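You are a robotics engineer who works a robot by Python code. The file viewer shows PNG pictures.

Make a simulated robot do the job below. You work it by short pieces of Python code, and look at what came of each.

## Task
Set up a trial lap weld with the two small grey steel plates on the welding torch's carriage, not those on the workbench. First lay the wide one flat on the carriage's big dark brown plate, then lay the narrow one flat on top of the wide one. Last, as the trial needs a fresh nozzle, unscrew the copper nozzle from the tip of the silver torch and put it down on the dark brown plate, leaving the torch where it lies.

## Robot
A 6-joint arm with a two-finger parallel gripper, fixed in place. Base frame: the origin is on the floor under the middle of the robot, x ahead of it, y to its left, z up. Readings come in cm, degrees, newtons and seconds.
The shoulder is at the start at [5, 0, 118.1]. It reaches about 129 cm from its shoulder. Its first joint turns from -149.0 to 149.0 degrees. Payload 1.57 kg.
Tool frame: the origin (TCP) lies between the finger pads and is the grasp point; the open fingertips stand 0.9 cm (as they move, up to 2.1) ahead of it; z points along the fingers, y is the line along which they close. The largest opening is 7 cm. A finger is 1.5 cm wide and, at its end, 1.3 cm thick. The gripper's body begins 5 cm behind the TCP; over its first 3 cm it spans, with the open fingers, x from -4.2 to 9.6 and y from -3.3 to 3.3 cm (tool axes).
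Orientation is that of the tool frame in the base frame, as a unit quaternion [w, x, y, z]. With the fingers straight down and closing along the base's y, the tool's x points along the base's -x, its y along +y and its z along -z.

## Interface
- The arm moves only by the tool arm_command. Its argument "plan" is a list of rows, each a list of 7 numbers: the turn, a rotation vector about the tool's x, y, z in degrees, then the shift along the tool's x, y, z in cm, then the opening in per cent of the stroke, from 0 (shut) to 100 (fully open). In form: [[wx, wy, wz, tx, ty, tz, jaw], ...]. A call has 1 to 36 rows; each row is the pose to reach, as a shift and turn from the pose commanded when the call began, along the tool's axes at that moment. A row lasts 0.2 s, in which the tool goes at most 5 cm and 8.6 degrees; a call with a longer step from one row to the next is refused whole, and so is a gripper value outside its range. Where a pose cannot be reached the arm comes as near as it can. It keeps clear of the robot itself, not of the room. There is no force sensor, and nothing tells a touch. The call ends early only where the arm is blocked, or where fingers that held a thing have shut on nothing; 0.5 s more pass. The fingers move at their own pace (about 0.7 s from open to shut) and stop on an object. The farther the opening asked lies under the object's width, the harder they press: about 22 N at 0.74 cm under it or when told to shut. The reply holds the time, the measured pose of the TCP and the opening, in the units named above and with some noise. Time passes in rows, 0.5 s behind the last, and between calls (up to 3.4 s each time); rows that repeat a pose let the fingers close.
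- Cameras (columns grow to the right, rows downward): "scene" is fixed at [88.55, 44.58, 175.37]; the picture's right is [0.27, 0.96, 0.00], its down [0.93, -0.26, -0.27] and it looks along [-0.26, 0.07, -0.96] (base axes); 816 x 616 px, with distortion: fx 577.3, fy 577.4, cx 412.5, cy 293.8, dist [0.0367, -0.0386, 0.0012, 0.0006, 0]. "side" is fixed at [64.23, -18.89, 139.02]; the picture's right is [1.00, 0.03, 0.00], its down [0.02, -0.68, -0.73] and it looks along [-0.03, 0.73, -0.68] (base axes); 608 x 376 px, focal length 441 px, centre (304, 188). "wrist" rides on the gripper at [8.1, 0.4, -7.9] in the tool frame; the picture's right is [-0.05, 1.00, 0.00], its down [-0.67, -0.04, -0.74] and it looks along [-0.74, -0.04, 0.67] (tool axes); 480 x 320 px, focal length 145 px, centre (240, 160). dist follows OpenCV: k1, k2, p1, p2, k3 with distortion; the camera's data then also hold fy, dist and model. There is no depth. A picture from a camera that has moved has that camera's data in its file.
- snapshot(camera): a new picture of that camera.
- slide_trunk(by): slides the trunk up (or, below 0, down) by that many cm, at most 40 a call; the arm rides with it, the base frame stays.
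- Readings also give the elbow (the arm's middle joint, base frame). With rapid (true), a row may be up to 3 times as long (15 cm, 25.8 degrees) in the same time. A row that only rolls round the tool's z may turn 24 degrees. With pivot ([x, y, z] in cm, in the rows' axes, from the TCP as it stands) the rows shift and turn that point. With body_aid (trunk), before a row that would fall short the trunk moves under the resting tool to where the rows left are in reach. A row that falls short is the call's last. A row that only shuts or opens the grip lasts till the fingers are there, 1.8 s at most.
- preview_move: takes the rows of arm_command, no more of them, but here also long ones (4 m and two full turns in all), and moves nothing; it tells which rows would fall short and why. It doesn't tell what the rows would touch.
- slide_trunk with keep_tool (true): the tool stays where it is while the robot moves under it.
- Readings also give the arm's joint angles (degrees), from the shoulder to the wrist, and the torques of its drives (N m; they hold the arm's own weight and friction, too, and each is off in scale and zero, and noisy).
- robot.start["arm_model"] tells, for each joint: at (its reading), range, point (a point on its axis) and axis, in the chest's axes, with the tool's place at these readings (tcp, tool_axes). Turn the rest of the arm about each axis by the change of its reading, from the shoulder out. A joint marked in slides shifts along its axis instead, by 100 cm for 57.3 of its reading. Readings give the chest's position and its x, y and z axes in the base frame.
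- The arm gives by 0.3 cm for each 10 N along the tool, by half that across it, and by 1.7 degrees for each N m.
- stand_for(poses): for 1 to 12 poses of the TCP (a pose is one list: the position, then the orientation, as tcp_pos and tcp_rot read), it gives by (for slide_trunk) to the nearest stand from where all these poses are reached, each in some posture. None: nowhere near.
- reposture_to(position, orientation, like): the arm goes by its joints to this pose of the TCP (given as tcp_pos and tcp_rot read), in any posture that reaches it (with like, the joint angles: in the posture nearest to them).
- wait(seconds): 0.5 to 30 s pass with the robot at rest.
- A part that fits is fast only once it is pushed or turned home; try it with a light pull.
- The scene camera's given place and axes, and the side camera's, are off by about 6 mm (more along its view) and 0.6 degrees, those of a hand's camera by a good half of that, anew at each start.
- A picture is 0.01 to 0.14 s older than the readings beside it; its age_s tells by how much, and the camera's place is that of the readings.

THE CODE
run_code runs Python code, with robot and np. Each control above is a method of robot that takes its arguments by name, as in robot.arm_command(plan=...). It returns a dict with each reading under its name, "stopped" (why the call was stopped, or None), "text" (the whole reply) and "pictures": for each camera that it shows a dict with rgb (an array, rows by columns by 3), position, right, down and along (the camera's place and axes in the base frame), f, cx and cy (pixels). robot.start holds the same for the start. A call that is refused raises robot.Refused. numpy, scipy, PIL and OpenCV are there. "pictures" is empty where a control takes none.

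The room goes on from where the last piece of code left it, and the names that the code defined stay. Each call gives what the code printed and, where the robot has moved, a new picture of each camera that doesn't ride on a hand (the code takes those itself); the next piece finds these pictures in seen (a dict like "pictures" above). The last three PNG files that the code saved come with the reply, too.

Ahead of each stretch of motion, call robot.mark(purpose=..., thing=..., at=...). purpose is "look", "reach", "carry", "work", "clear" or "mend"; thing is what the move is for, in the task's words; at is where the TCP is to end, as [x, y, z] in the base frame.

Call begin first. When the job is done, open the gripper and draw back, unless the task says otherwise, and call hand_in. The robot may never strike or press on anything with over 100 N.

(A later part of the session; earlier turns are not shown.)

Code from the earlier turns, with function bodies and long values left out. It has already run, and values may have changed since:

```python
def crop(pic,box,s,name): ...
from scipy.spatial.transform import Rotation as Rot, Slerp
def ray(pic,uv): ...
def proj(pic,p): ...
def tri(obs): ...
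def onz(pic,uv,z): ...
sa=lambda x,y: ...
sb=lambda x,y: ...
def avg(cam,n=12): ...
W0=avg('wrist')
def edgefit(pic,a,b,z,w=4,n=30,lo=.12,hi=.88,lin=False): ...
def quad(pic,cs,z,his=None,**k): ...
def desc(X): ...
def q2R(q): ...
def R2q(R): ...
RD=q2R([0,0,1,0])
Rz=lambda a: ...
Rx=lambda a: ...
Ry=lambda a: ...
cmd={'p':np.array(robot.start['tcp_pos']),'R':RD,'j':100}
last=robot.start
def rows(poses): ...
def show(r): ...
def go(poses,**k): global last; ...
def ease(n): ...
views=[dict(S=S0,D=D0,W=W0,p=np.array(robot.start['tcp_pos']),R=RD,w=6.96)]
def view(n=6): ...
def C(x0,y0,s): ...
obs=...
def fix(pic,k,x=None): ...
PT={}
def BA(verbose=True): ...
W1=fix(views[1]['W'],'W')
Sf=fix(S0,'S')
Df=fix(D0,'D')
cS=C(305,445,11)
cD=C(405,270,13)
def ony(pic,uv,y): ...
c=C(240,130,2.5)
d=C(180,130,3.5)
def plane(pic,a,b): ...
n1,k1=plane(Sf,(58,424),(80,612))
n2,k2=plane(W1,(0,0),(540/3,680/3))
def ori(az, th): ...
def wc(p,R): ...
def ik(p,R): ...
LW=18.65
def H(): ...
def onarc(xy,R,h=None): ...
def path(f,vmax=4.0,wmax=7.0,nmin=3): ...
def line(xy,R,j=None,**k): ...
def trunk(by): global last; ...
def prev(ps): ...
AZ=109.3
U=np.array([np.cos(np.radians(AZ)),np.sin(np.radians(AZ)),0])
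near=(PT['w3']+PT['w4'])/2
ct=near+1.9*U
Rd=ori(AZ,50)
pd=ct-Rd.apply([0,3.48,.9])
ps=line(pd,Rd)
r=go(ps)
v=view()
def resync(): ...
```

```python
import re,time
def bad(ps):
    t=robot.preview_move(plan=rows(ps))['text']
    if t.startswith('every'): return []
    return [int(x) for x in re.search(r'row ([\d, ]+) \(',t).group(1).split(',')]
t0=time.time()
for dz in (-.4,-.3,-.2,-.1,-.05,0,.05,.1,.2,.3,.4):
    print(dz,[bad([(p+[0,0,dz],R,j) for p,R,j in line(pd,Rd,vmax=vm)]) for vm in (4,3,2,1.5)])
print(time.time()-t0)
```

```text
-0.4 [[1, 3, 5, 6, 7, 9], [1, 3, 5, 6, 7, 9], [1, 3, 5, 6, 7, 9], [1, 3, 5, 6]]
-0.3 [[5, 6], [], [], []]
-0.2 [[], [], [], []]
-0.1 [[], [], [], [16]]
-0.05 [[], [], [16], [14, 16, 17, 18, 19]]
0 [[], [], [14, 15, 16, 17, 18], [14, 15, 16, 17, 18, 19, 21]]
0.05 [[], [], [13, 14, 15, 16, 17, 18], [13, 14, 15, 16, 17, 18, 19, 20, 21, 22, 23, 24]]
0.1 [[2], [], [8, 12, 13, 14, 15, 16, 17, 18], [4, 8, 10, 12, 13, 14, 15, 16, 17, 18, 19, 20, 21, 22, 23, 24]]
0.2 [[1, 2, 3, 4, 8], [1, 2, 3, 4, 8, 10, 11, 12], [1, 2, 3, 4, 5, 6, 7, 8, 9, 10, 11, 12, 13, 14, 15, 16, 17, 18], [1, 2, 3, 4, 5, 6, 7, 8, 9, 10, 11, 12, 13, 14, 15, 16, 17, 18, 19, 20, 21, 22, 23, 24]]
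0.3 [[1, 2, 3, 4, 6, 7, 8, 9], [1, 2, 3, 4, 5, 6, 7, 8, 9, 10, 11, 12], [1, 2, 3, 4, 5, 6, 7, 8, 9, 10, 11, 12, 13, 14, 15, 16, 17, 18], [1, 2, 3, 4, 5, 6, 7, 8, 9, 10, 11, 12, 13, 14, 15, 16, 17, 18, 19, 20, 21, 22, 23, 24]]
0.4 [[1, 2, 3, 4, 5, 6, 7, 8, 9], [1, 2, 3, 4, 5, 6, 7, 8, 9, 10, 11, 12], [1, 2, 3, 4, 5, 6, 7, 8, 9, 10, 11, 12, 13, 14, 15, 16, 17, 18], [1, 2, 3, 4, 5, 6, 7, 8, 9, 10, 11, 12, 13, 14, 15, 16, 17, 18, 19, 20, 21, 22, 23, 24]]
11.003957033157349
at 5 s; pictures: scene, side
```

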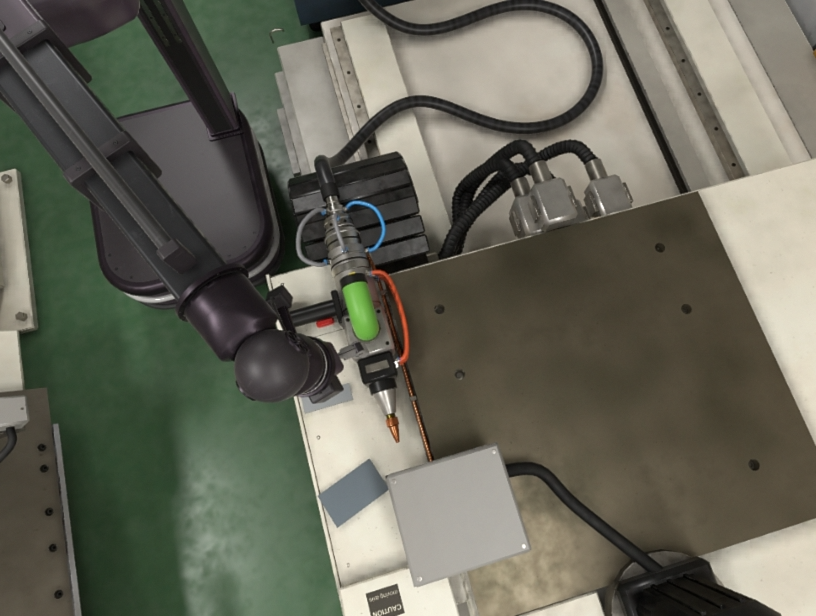

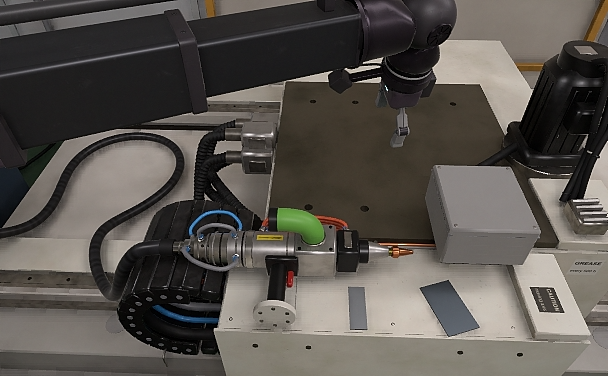

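```python
HH=118.11
def H(): return HH
def trunk(by):
    global last,HH
    r=robot.slide_trunk(by=float(by));last=r;cmd['p']=cmd['p']+[0,0,by];HH+=by;show(r);return r
def tune(ps,rng=.35,st=.05):
    ds=np.arange(-rng,rng+.001,st);ok=np.array([not bad([(p+[0,0,d],R,j) for p,R,j in ps]) for d in ds])
    print('tune',len(ps),''.join('#' if o else '.' for o in ok))
    best=[];cur=[]
    for d,o in zip(ds,ok):
        cur=cur+[d] if o else []
        if len(cur)>len(best):best=cur
    if len(best)<2: prev(ps);raise Exception('no window')
    return float(np.mean(best))
def run(ps,dz=None):
    dz=tune(ps) if dz is None else dz
    cmd['p']=cmd['p']-[0,0,dz];r=go(ps)
    if 'out of reach' in r['text'] or r['stopped']: print(r['text']);resync();raise Exception('short')
    return r
robot.mark(purpose='reach',thing='wide grey steel plate',at=[float(x) for x in pd])
r=run(line(pd,Rd))
v=view()
crop(v['W'],(0,0,480,320),3,'a.png')
r=trunk(-40);print(r['text'])
v=view();crop(v['W'],(0,0,480,320),3,'b.png')
```

```text
tune 9 .....#######...
t 7.2 stop None p [95.13, 24.84, 103.82] q [-0.055, -0.157, 0.926, 0.339] w 6.96 
  J [-8.1, 0.0, 13.3, 13.5, 39.7, -96.9, -8.7] T [-0.03, -0.03, -0.18, -0.26, 0.91, -0.08, 0.04] chest [0.03, -0.05, 118.1] 
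  dp [ 0.57  0.13 -0.  ] dR [ 0.25 -0.19 -0.15]
t 12.2 stop None p [94.83, 24.79, 63.98] q [-0.054, -0.156, 0.926, 0.339] w 6.96 
  J [-8.1, 0.0, 13.3, 13.5, 39.6, -96.8, -8.6] T [-0.52, -0.03, 0.0, -0.06, 0.86, -0.07, 0.02] chest [-0.02, 0.03, 78.11] 
  dp [0.27 0.08 0.16] dR [ 0.26 -0.26 -0.29]
t: 12.2
tcp_pos: [94.83, 24.79, 63.98]
tcp_rot: [-0.054, -0.156, 0.926, 0.339]
gripper_width: 6.96
joint angles: [-8.1, 0.0, 13.3, 13.5, 39.6, -96.8, -8.6]
joint torques: [-0.52, -0.03, 0.0, -0.06, 0.86, -0.07, 0.02]
elbow: [88.91, 11.74, 78.05]
trunk travel left (down, up): [-27.6, 69.4]
chest position: [-0.02, 0.03, 78.11]
chest axes: [[1.0, 0.0, 0.0], [0.0, 1.0, 0.0], [0.0, 0.0, 1.0]]
at 12 s; pictures: scene, side, a.png, b.png
```

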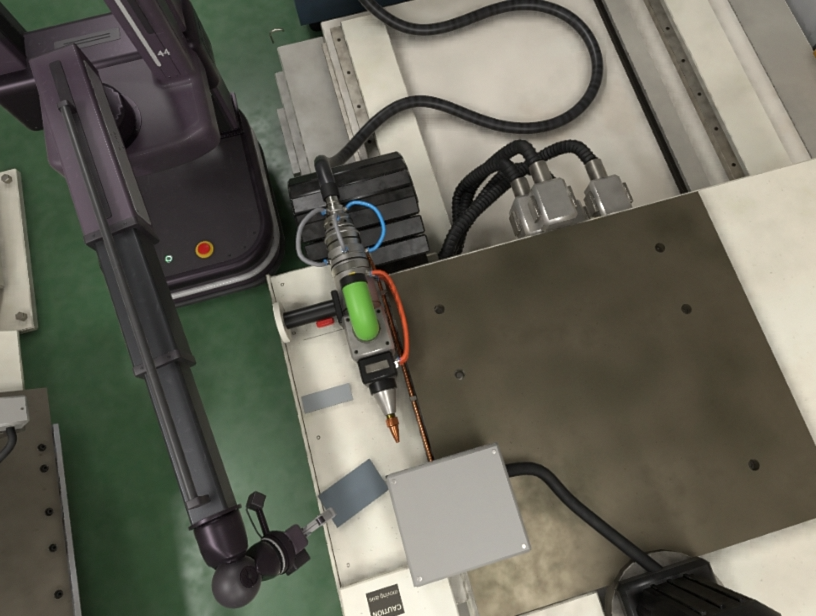

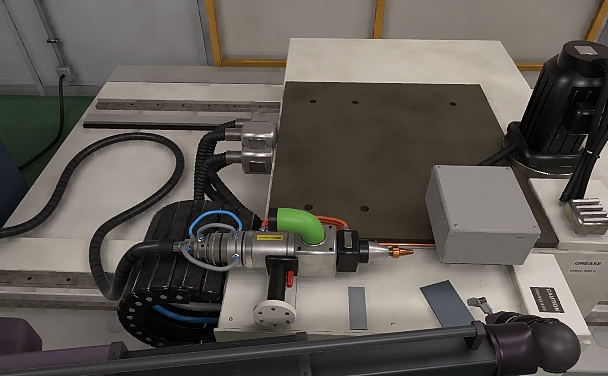

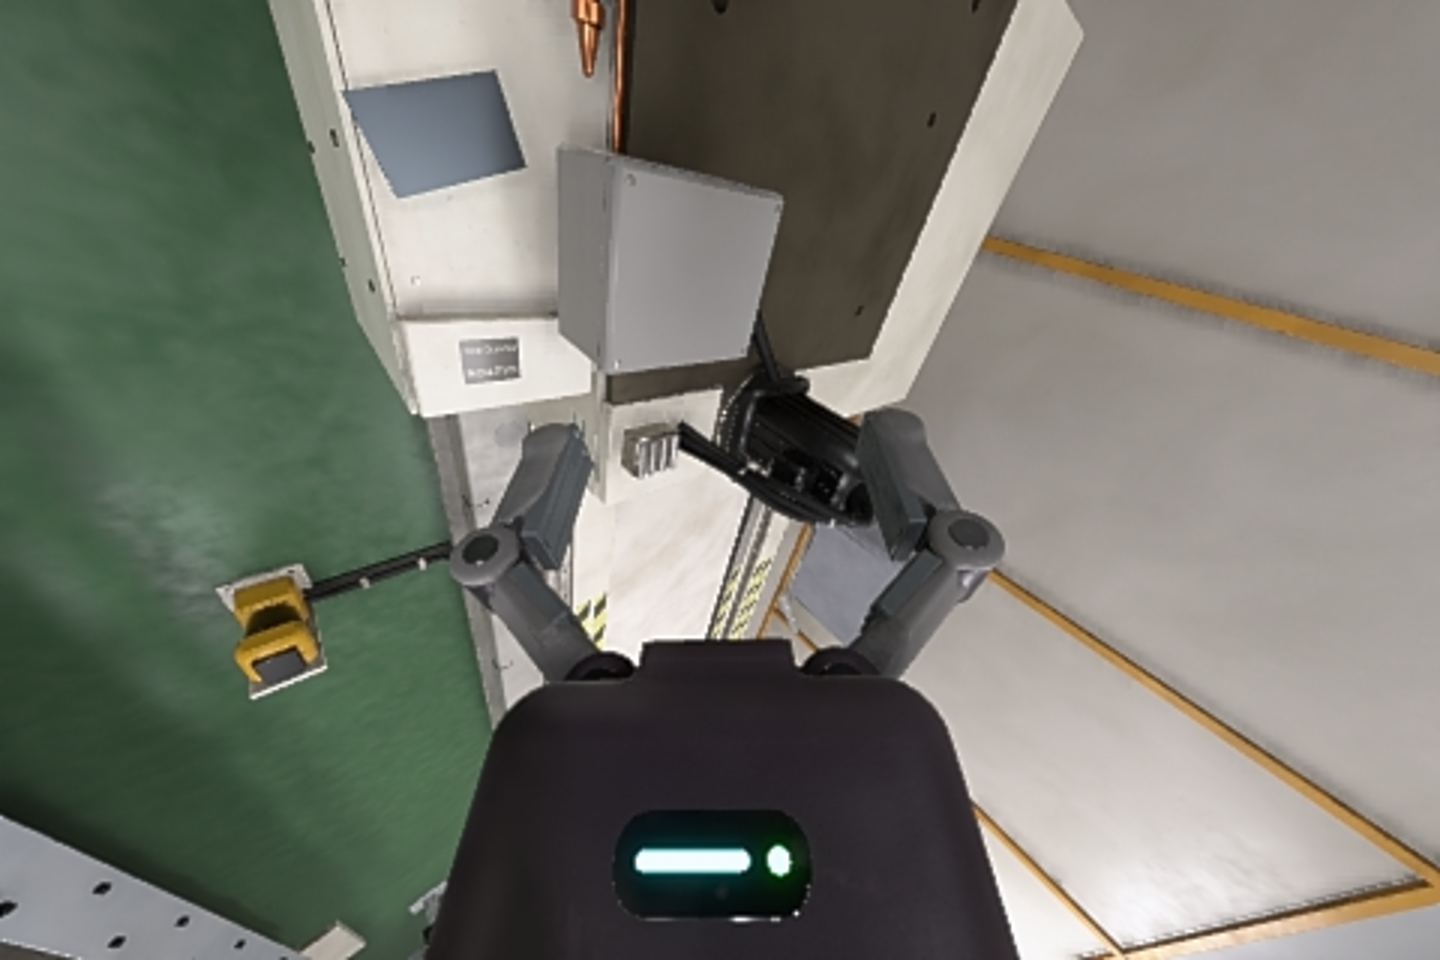

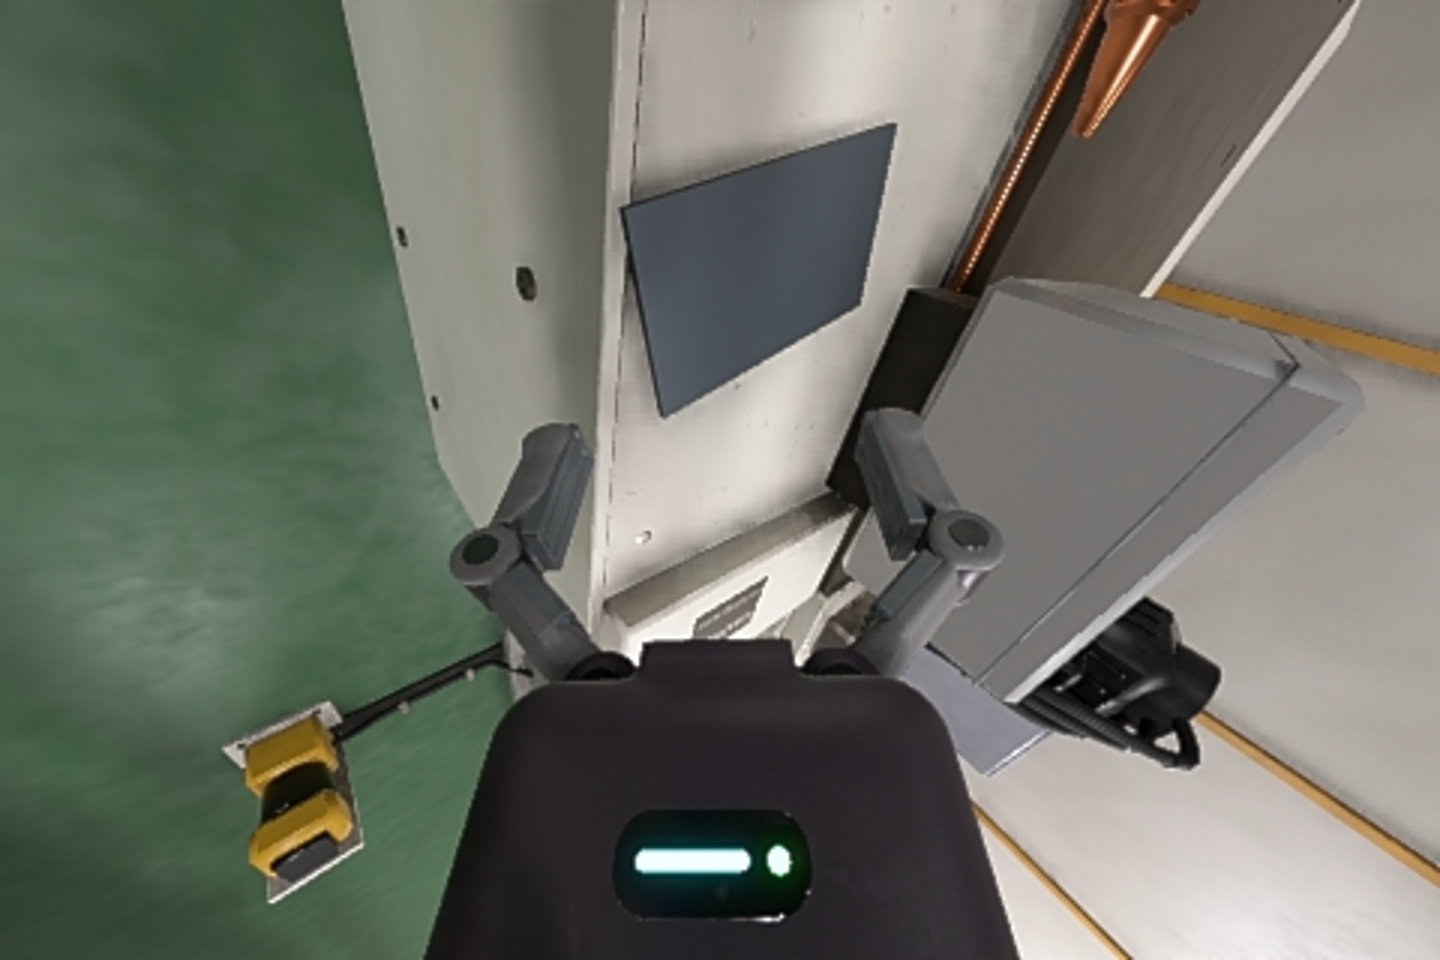

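```python
c=C(0,0,3)
for k,uv in dict(w1=(496,70),w2=(526,167),w3=(398,198),w4=(341,91),tip=(588,74),boxscrew=(630,180),bs4=(617,364)).items(): obs.append((3,'W',k,c(*uv),.6))
for k,uv in dict(w1=(896,124),w2=(861,304),w3=(666,417),w4=(623,208),tip=(1082,134)).items(): obs.append((4,'W',k,c(*uv),.5))
BA()
def toolpose(W):
    M0=np.c_[W0['right'],W0['down'],W0['along']];M=np.c_[W['right'],W['down'],W['along']]
    dR=Rot.from_matrix(M@M0.T);R=dR*RD
    return W['position']+dR.apply(views[0]['p']-W0['position']),R
for v in views: print(v['p'],toolpose(v['W'])[0])
crop(views[4]['W'],(190,30,320,150),9,'a.png')
crop(views[4]['W'],(340,0,420,60),14,'b.png')
```

```text
S [ 0.2  -0.04 -0.65 -0.19 -0.    0.18 -0.05] [0.29 0.35 0.23 0.18 0.16 0.09 0.2 ]
D [ 0.2   0.18 -0.16 -0.12 -0.46 -0.04 -0.02] [0.25 0.25 0.22 0.15 0.15 0.09 0.2 ]
W [-0.06 -0.25  0.81 -0.24  0.32  0.09 -0.06] [0.04 0.03 0.09 0.09 0.1  0.1  0.18]
boxscrew [91.58 40.5  73.82] [0.08 0.11 0.16]
bs2 [91.55 58.15 73.77] [0.09 0.13 0.18]
bs3 [106.93  58.29  73.74] [0.1  0.15 0.22]
bs4 [106.99  40.59  73.72] [0.1  0.13 0.19]
h1 [61.87 57.89 59.95] [0.08 0.1  0.14]
h2 [75.88 57.97 59.95] [0.09 0.11 0.14]
h3 [ 61.57 106.84  59.96] [0.14 0.18 0.14]
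h4 [ 75.62 106.89  59.95] [0.16 0.19 0.15]
h5 [107.58 107.06  59.95] [0.19 0.22 0.15]
n1 [71.24 36.16 58.08] [0.08 0.1  0.09]
n2 [74.72 36.05 58.1 ] [0.08 0.11 0.09]
n3 [74.8  26.09 58.1 ] [0.09 0.1  0.09]
n4 [71.33 26.07 58.07] [0.08 0.11 0.09]
screw [79.97 27.59 57.92] [0.09 0.12 0.22]
tip [85.34 42.58 62.37] [0.06 0.11 0.08]
ts1 [67.18 39.4  66.67] [0.08 0.09 0.16]
ts2 [67.14 45.58 66.63] [0.07 0.09 0.17]
w1 [86.65 36.37 58.07] [0.06 0.11 0.08]
w2 [93.18 38.66 58.09] [0.07 0.14 0.09]
w3 [97.18 27.43 58.14] [0.08 0.11 0.1 ]
w4 [90.61 25.12 58.1 ] [0.06 0.08 0.09]
rms 0.4678035064936178
[30.58 67.77 99.46] [30.58 67.77 99.46]
[62.87 46.32 99.47] [62.86 46.1  99.47]
[ 74.84  37.91 100.22] [ 74.7   37.85 100.06]
[ 95.13  24.84 103.82] [ 94.86  24.68 103.7 ]
[94.83 24.79 63.98] [94.91 24.72 63.86]
at 12 s; pictures: a.png, b.png
```

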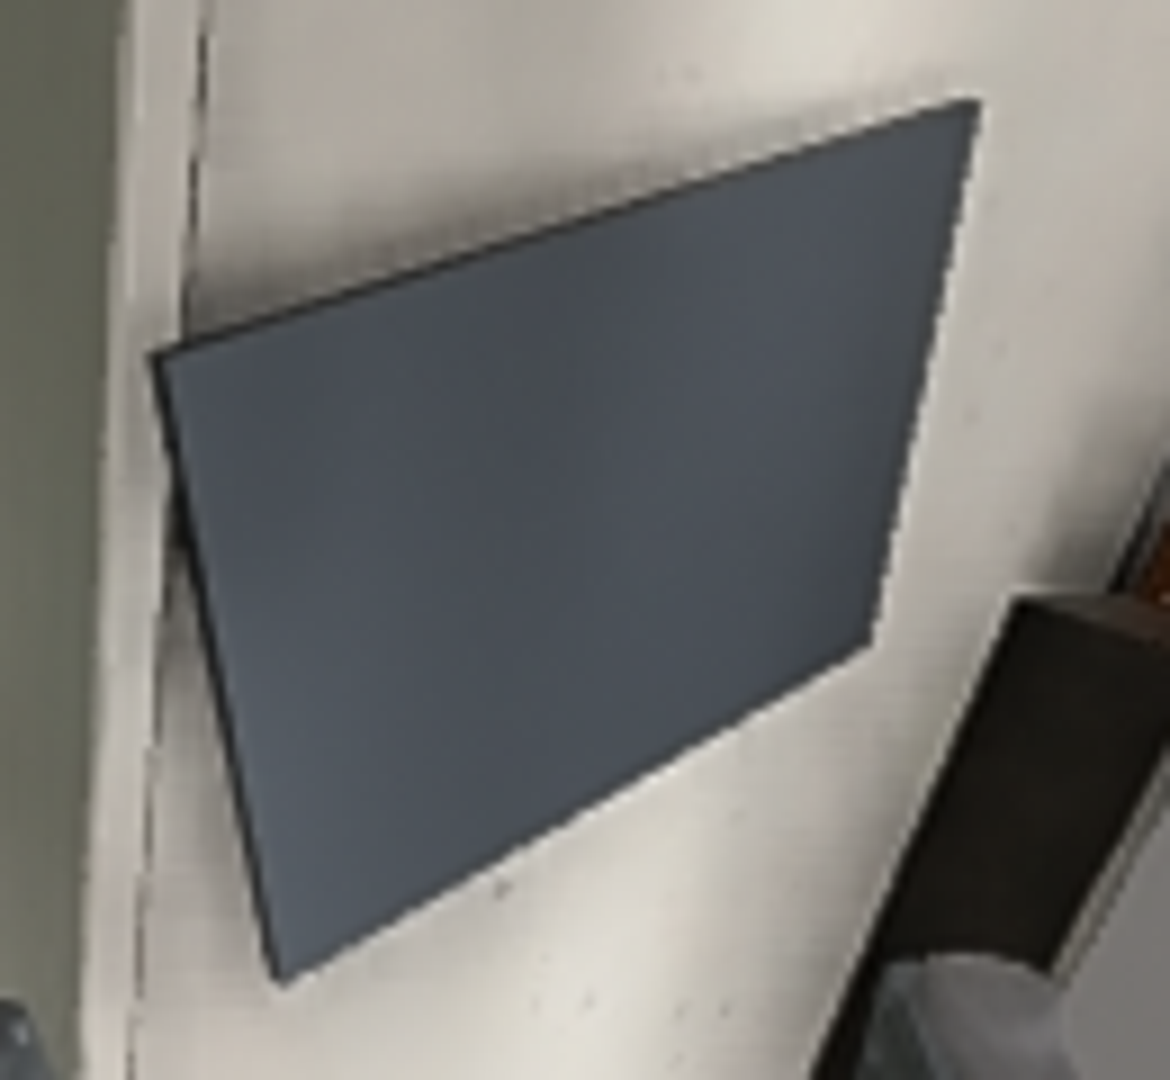

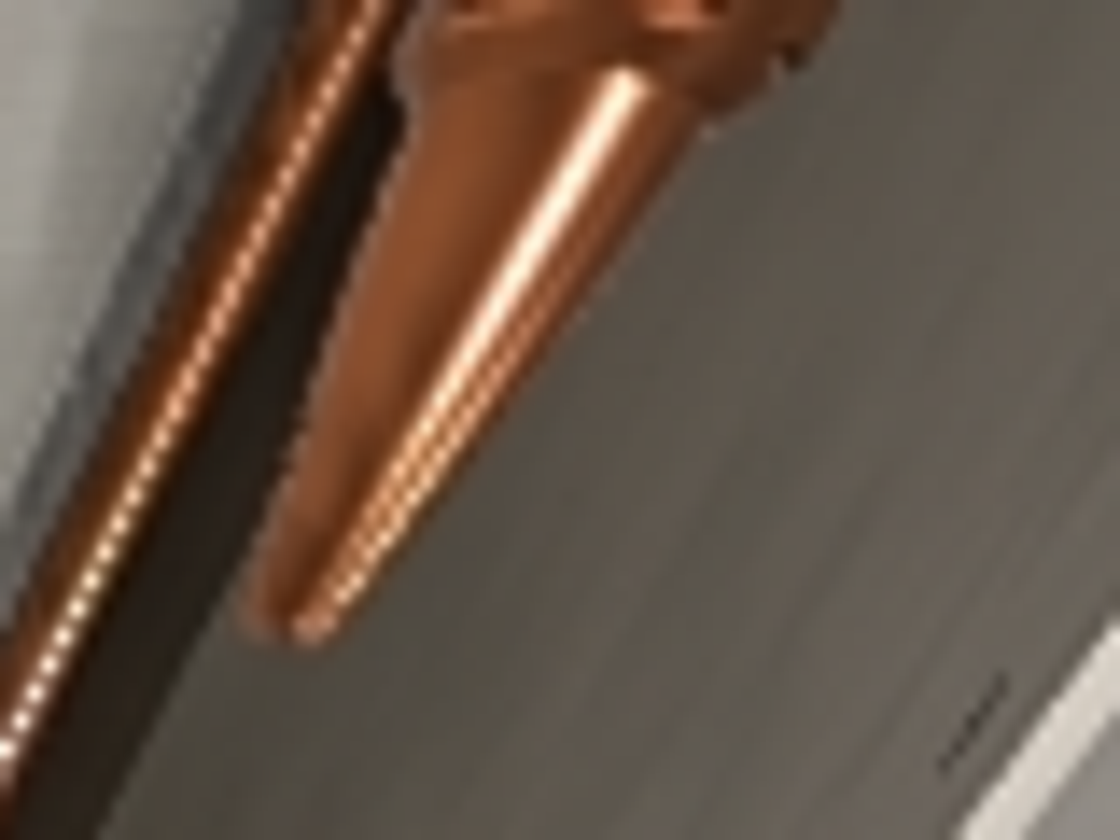

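```python
LW=18.61
def toolpose(W):
    M0=np.c_[W0['right'],W0['down'],W0['along']];M=np.c_[W['right'],W['down'],W['along']]
    R=Rot.from_matrix(M@M0.T)*RD
    return W['position']-R.apply([8.12,.38,-7.96]),R
for v in views: v['p'],v['R']=toolpose(v['W'])
def view(n=5):
    v=dict(S=avg('scene',n),D=avg('side',n),W=avg('wrist',n),w=last['gripper_width'],cp=cmd['p'].copy(),cR=cmd['R'])
    v['p'],v['R']=toolpose(v['W']);views.append(v)
    print('view',len(views)-1,v['p'],'dp',v['p']-cmd['p'],'dR',np.degrees((v['R']*cmd['R'].inv()).as_rotvec()),'H',wc(v['p'],v['R'])[2].round(2),round(HH,2));return v
BA(False);print([PT[k] for k in ('w1','w2','w3','w4')])
v=views[4];tipu=v['p']+v['R'].apply([0,3.48,.9]);print(tipu,v['p']+v['R'].apply([0,-3.48,.9]))
W4=fix(v['W'],'W');print([onz(W4,C(190,30,9)(*uv),PT['w4'][2]-.17) for uv in [(122,10),(100,500),(82,1000)]])
by=PT['w4'][2]-.33-tipu[2];print(by);assert -8.1<by<-7.3
r=trunk(by)
v=view();crop(v['W'],(120,40,400,240),5,'a.png')
```

```text
S [ 0.25 -0.04 -0.76 -0.22  0.02  0.19 -0.05] [0.3  0.35 0.23 0.18 0.16 0.09 0.2 ]
D [ 0.23  0.19 -0.15 -0.06 -0.42 -0.06 -0.02] [0.25 0.25 0.22 0.15 0.15 0.09 0.2 ]
W [ 0.01 -0.13  0.84 -0.26  0.3   0.11 -0.06] [0.04 0.03 0.09 0.09 0.1  0.1  0.18]
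rms 0.4550548275229551
[array([86.75, 36.43, 58.15]), array([93.29, 38.72, 58.17]), array([97.29, 27.49, 58.22]), array([90.71, 25.17, 58.18])]
[93.93 27.81 65.53] [95.71 22.79 61.05]
[array([88.51, 24.76, 58.01]), array([91.94, 24.76, 58.01]), array([97.21, 24.81, 58.01])]
-7.686507986122635
t 13.6 stop None p [94.98, 24.88, 56.59] q [-0.057, -0.155, 0.923, 0.348] w 7.0 
  J [-8.0, 0.0, 13.3, 13.6, 40.9, -97.2, -8.3] T [3.38, -0.03, -0.24, -0.18, -2.83, 0.17, -0.25] chest [-0.15, 0.03, 70.45] 
  dp [0.42 0.17 0.45] dR [ 1.27  0.28 -0.29]
view 5 [94.89 24.87 56.76] dp [0.33 0.16 0.62] dR [ 1.4   0.34 -0.23] H 70.71 70.42
at 14 s; pictures: scene, side, a.png
```

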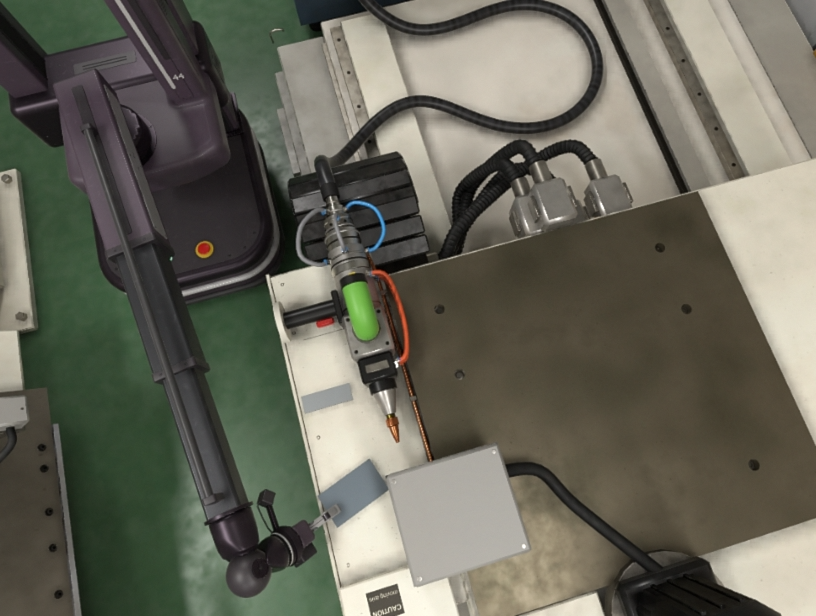

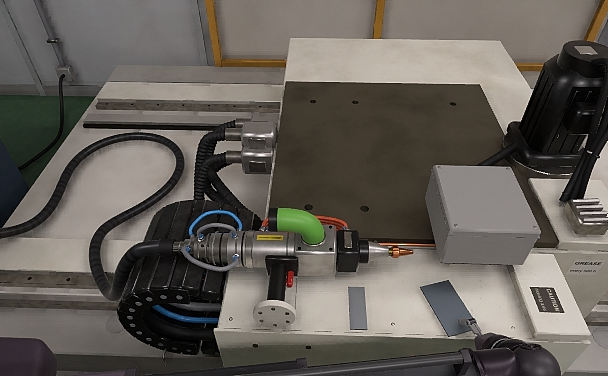

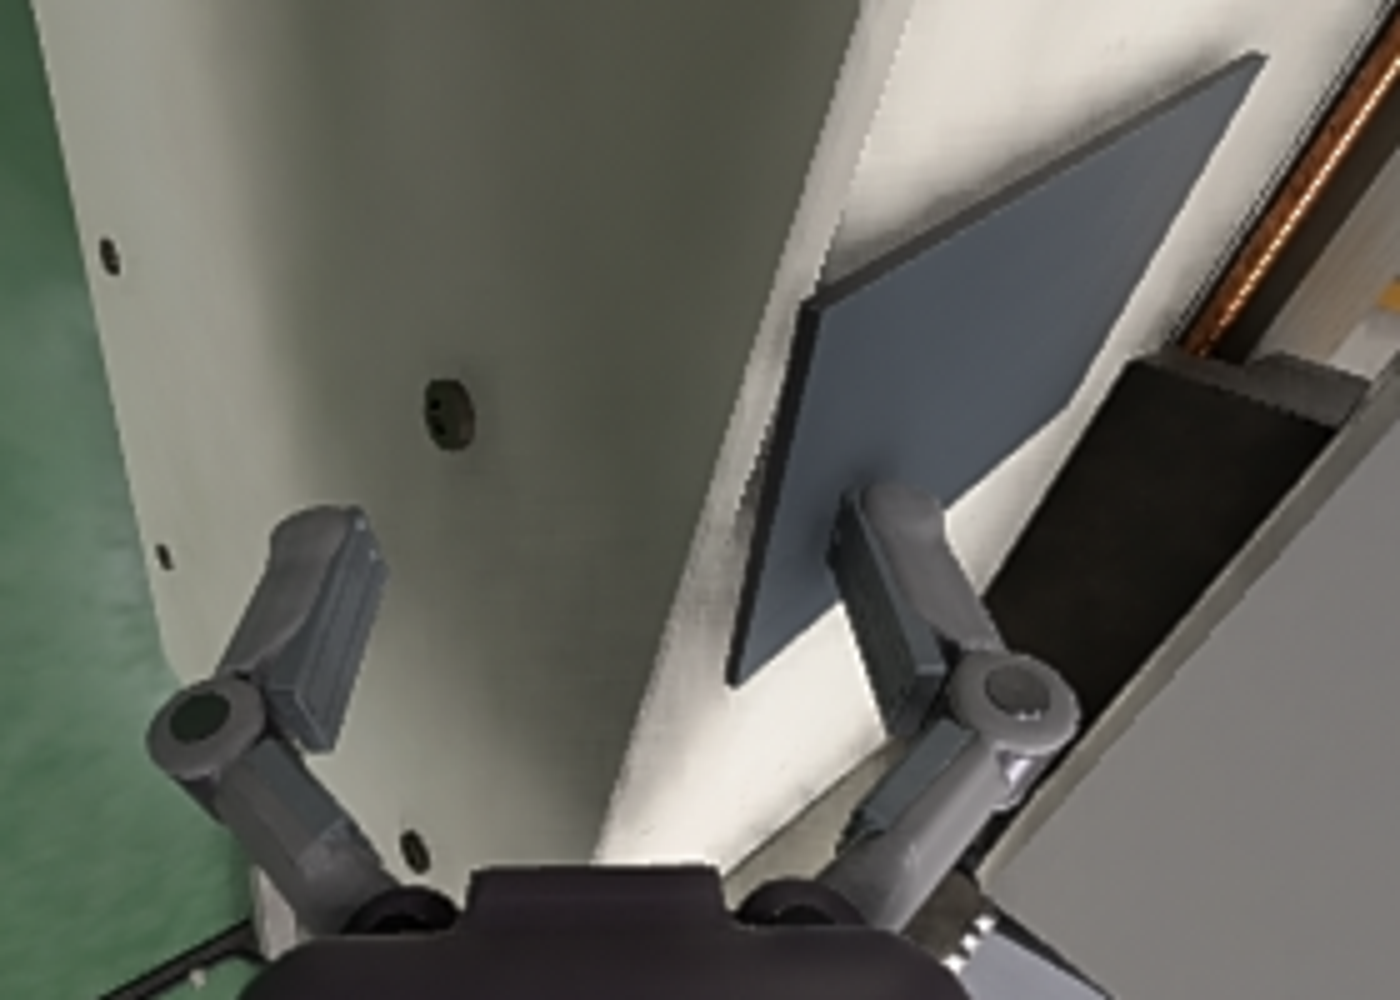

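```python
print(v['p']+v['R'].apply([0,3.5,.9]))
tg=cmd['p']-4.3*U
robot.mark(purpose='work',thing='wide grey steel plate',at=[float(tg[0]),float(tg[1]),float(tg[2]+.3)])
r=trunk(.3)
assert -1.3<r['joint torques'][4]<0.3
r=run(line(tg,cmd['R'],vmax=.7))
v=view();crop(v['W'],(120,40,400,240),5,'a.png');crop(v['S'],(270,445,405,560),8,'b.png')
```

```text
[93.84 27.91 58.4 ]
t 14.2 stop None p [94.99, 24.87, 56.63] q [-0.057, -0.156, 0.924, 0.346] w 7.0 
  J [-8.0, 0.0, 13.3, 13.5, 40.5, -97.1, -8.4] T [2.08, -0.03, -0.54, -0.4, -1.07, 0.07, -0.18] chest [-0.11, -0.02, 70.87] 
  dp [0.43 0.16 0.19] dR [ 1.02  0.2  -0.19]
tune 10 ...#########...
t 16.5 stop None p [96.21, 20.71, 56.77] q [-0.054, -0.158, 0.923, 0.345] w 7.0 
  J [-5.5, 0.0, 13.5, 13.7, 40.2, -98.6, -10.8] T [1.66, -0.02, 1.13, 0.83, -0.91, 0.29, 0.08] chest [-0.11, -0.03, 70.87] 
  dp [0.23 0.06 0.3 ] dR [ 1.03 -0.21 -0.07]
view 6 [96.21 20.68 56.84] dp [0.23 0.03 0.37] dR [ 1.09 -0.24 -0.09] H 70.9 70.72
at 17 s; pictures: scene, side, a.png, b.png
```

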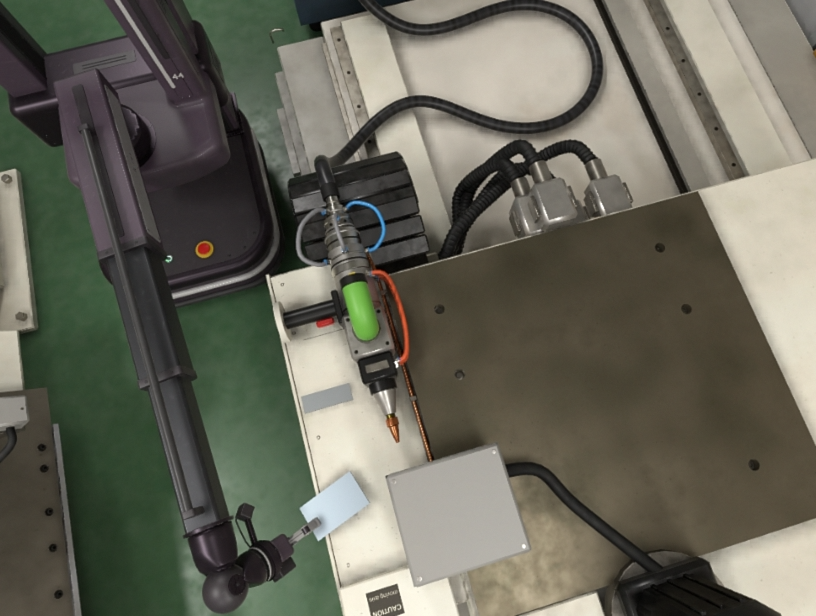

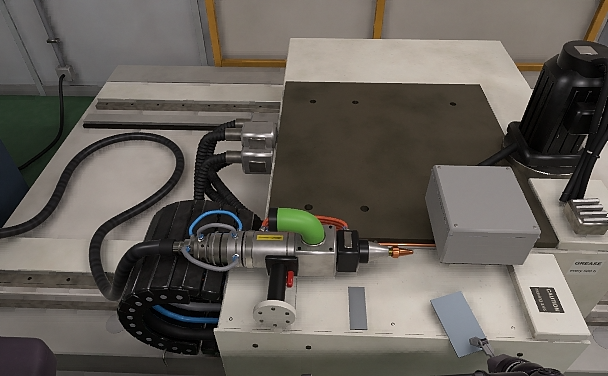

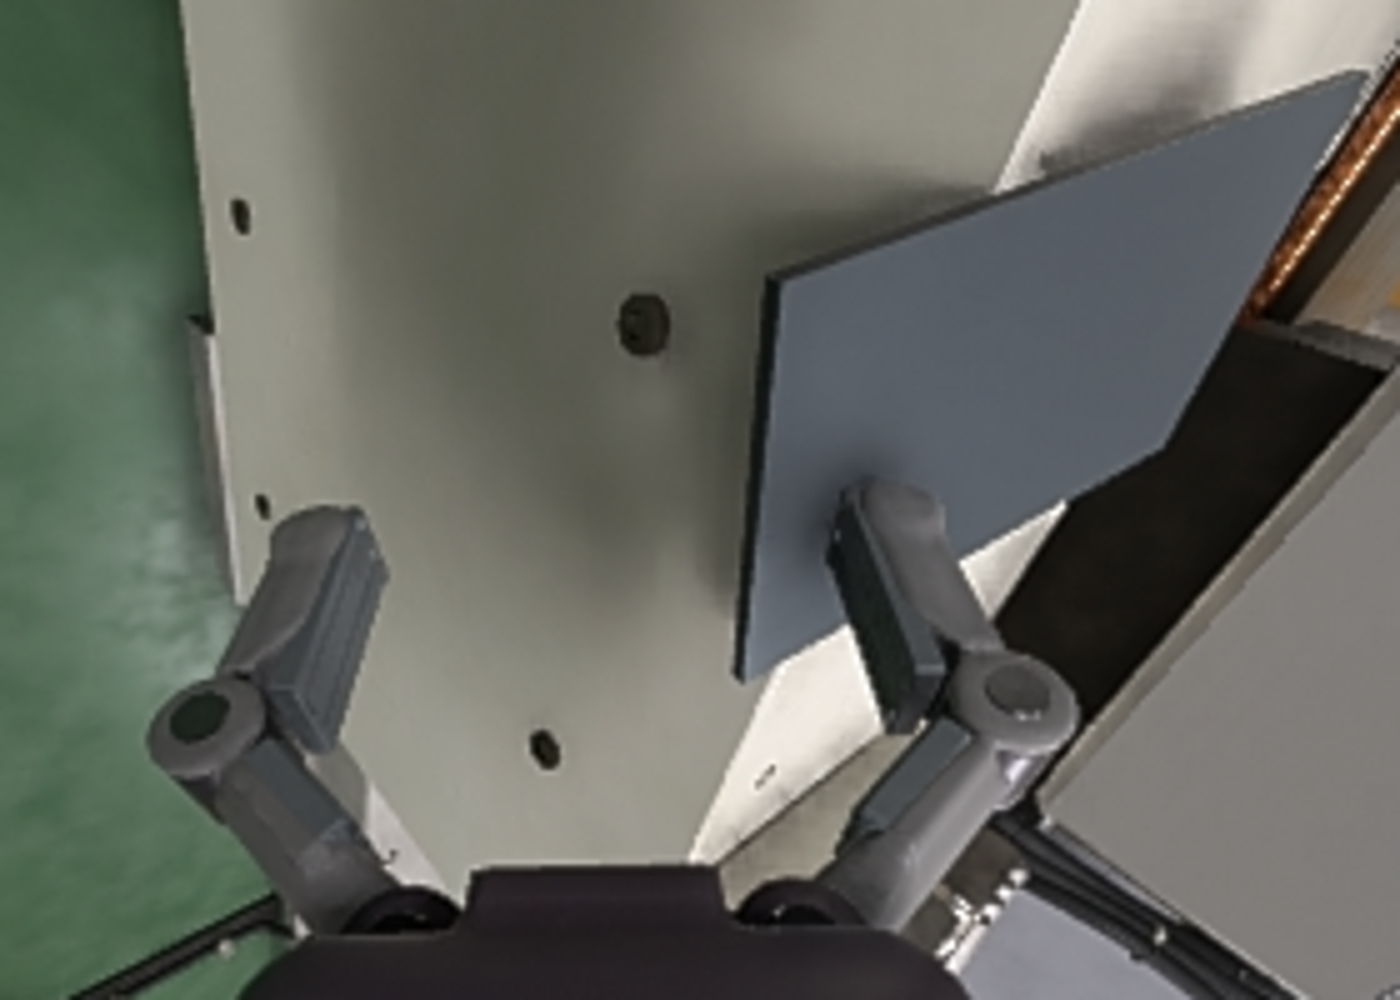

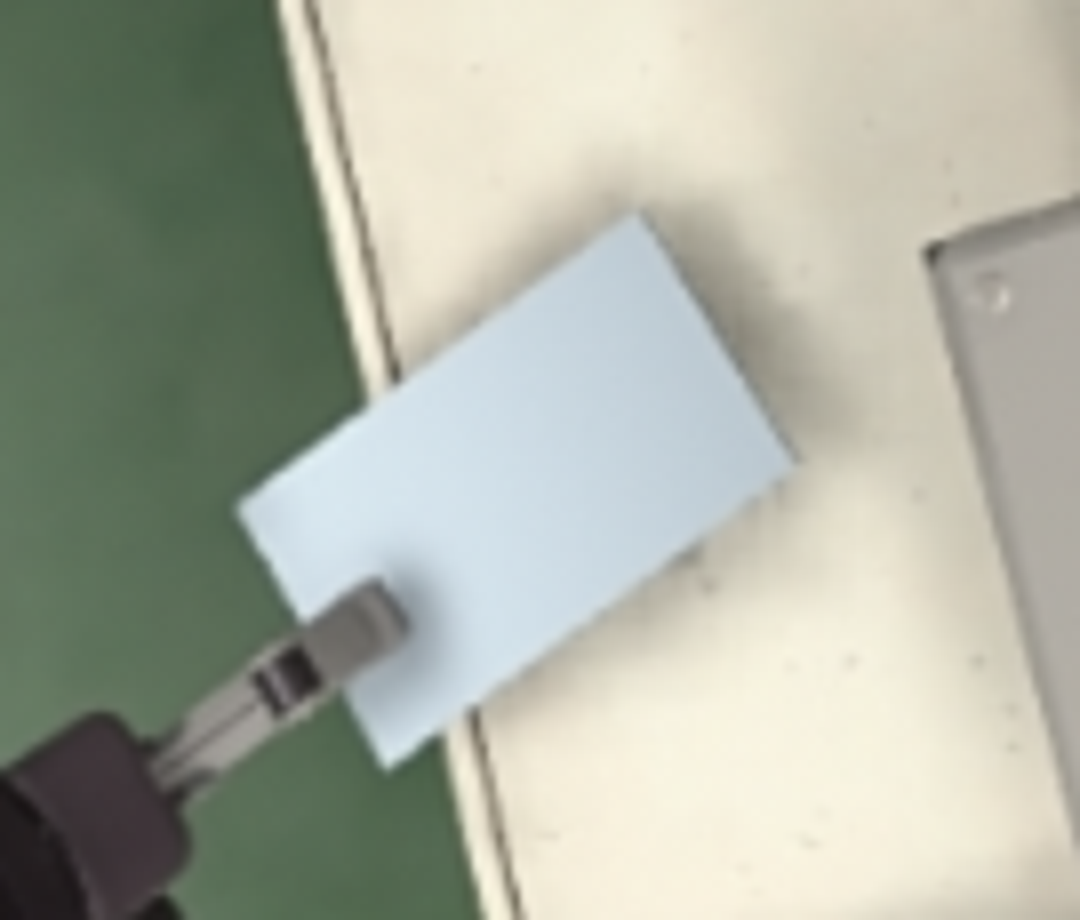

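```python
def tipz(w): return -1.9+np.sqrt(16-(w/2-.65)**2)
def sst(x): x=np.clip(x,0,1);return x*x*(3-2*x)
t0=cmd['p']+cmd['R'].apply([0,3.5,.9])
ths=50-np.cumsum([.2,.3,.4,.6,1,2,3.5,5,6,6,6,6,5,4,2.7,1.3]);print(ths)
ps=[]
for th in ths:
    R=ori(AZ,th);t=t0-U*4.2*sst((47-th)/47)
    ps.append((onarc(t-R.apply([0,3.5,.9]),R),R,100-60*sst((24-th)/24)))
robot.mark(purpose='reach',thing='wide grey steel plate',at=[float(ps[-1][0][0]),float(ps[-1][0][1]),58.2])
r=run(ps)
v=view()
Sv=fix(v['S'],'S');Wv=fix(v['W'],'W')
crop(v['W'],(0,0,480,320),3,'a.png');crop(v['S'],(270,445,405,560),8,'b.png')
```

```text
[49.8 49.5 49.1 48.5 47.5 45.5 42.  37.  31.  25.  19.  13.   8.   4.   1.3  0. ]
tune 16 ..##########...
t 20.3 stop None p [96.91, 18.89, 70.83] q [-0.118, -0.118, 0.696, 0.699] w 2.83 
  J [-0.8, 0.0, 14.2, 14.5, 90.2, -108.5, 0.1] T [0.51, -0.02, -0.16, -0.13, 1.57, -0.08, 0.1] chest [-0.06, -0.02, 70.88] 
  dp [ 0.32 -0.02  0.11] dR [ 0.24  0.04 -0.1 ]
view 7 [96.94 18.89 70.91] dp [ 0.36 -0.02  0.19] dR [ 0.28  0.08 -0.06] H 70.82 70.72
at 20 s; pictures: scene, side, a.png, b.png
```

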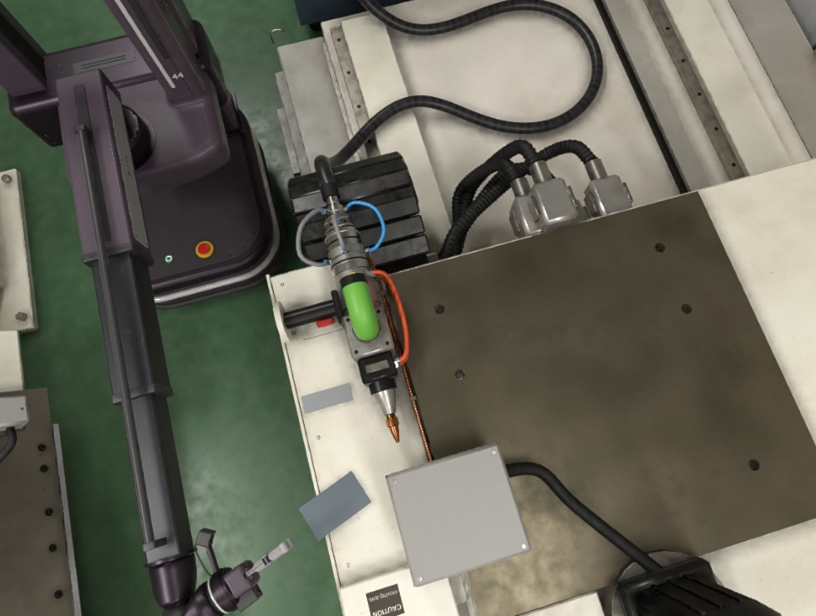

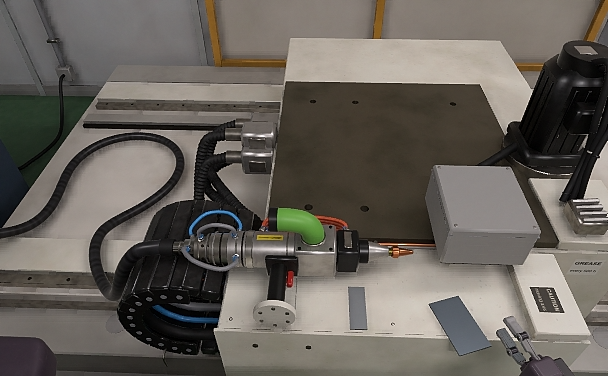

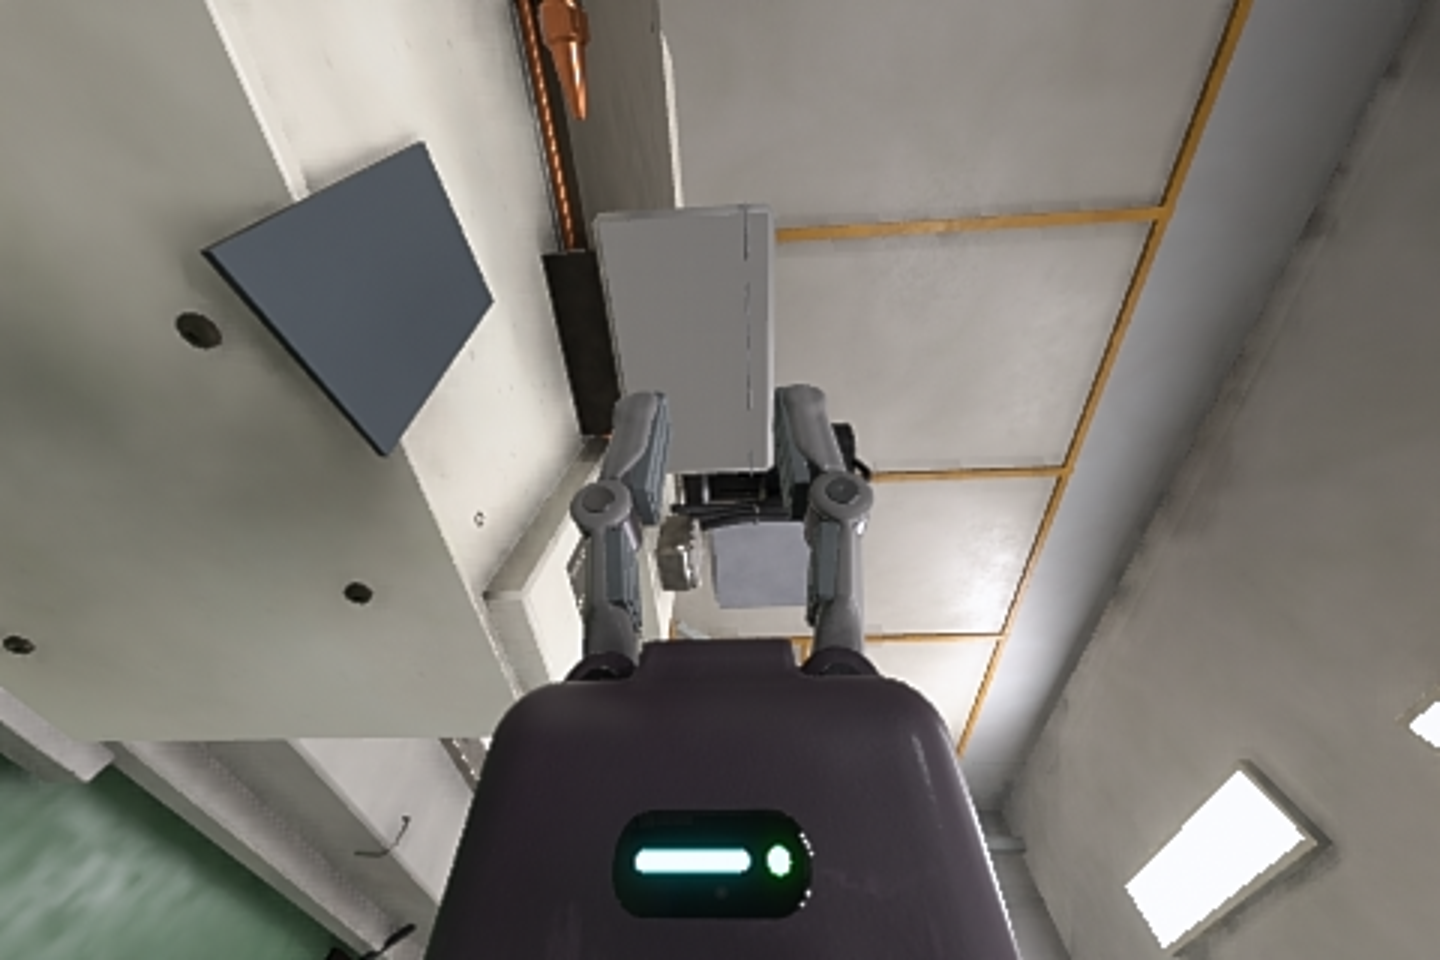

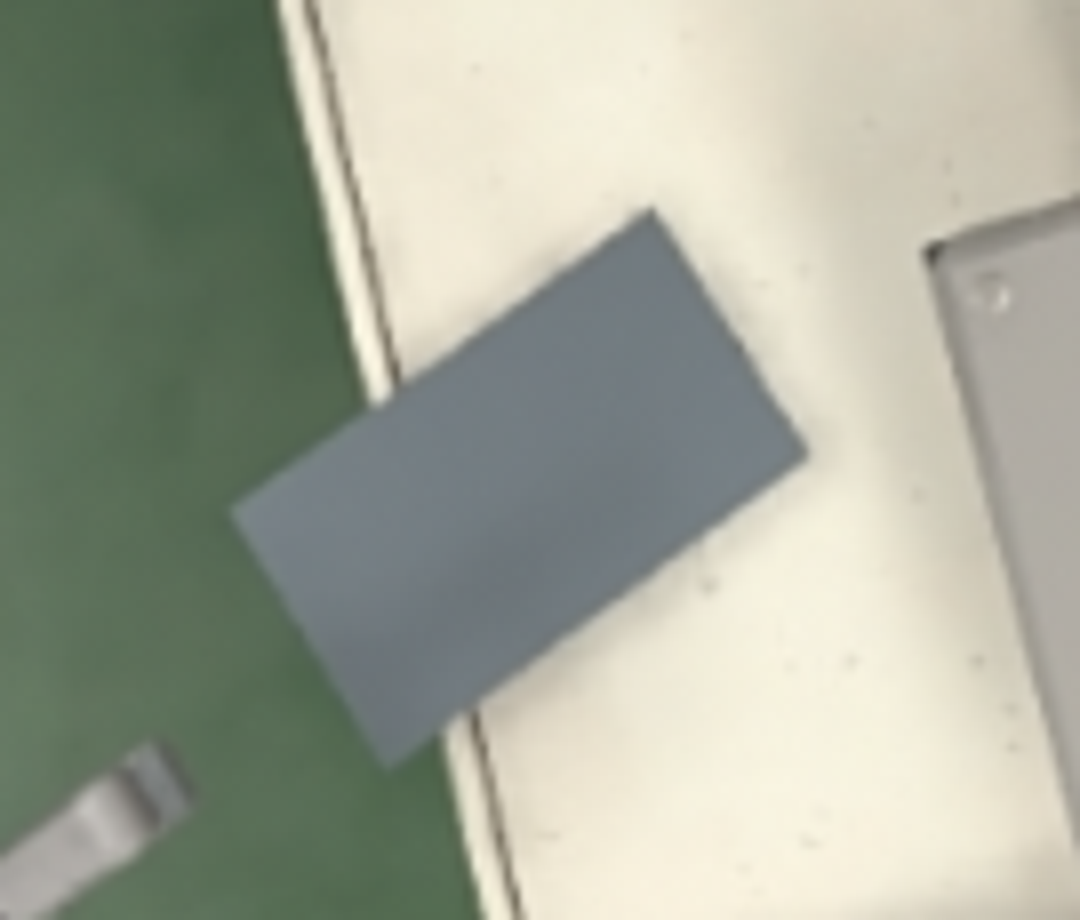

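```python
c=C(0,0,3);cs=C(270,445,8)
for k,a,b in [('x1',(424,142),(654,205)),('x2',(494,300),(810,454)),('x3',(387,455),(388,774)),('x4',(209,251),(229,511))]:
    obs+= [(7,'W',k,c(*a),.5),(7,'S',k,cs(*b),.4)]
obs.append((7,'W','tip',c(581,118),.6))
c5=C(120,40,5)
for k,uv in dict(w1=(1269,57),w2=(1065,408),w3=(738,686),w4=(820,303)).items(): obs.append((5,'W',k,c5(*uv),.8))
BA(False)
X=np.array([PT['x%d'%i] for i in (1,2,3,4)]);print(X);desc(X);print(PT['tip'],PT['w4'],PT['h1'])
ne=(X[2]+X[3])/2;print('near end in tool',v['R'].inv().apply(ne-v['p']))
assert v['R'].inv().apply(ne-v['p'])[2]>2.7
r=trunk(ne[2]-.1-v['p'][2])
v=view();crop(v['W'],(150,40,330,220),6,'a.png')
```

```text
S [ 0.15  0.04 -0.73 -0.17  0.05  0.27 -0.05] [0.29 0.35 0.22 0.17 0.16 0.08 0.2 ]
D [ 0.15  0.15 -0.11 -0.08 -0.38 -0.02 -0.03] [0.24 0.25 0.22 0.15 0.15 0.09 0.2 ]
W [ 0.03 -0.12  0.79 -0.28  0.23  0.12 -0.13] [0.04 0.03 0.09 0.09 0.1  0.09 0.19]
rms 0.8248592846715795
  out (4, 'W', 'w1') [ 2.15 -0.63]
  out (7, 'W', 'tip') [-3.45 -0.05]
  out (5, 'W', 'w1') [-6.75 -0.16]
  out (5, 'W', 'w4') [-4.61  0.81]
[[87.93 32.52 58.59]
 [94.43 34.71 58.55]
 [98.4  23.47 58.72]
 [91.8  21.15 58.84]]
[87.93 32.52 94.43 34.71 98.4  23.47 91.8  21.15] ctr [93.14 27.96 58.68] sides [ 6.86 11.93  6.99 12.02] ang 109.14
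[85.44 42.58 62.54] [90.63 25.11 58.34] [61.96 57.92 60.09]
near end in tool [  0.62 -12.15   3.77]
t 22.2 stop None p [96.81, 18.87, 58.56] q [-0.119, -0.118, 0.695, 0.699] w 2.83 
  J [-0.8, 0.0, 14.2, 14.5, 90.3, -108.5, 0.1] T [0.16, -0.03, -0.07, 0.26, 1.36, -0.01, -0.02] chest [0.03, 0.01, 58.43] 
  dp [ 0.22 -0.04  0.07] dR [ 0.31  0.13 -0.  ]
view 8 [96.9  18.92 58.72] dp [0.31 0.   0.23] dR [ 0.36  0.05 -0.15] H 58.6 58.49
at 22 s; pictures: scene, side, a.png
```

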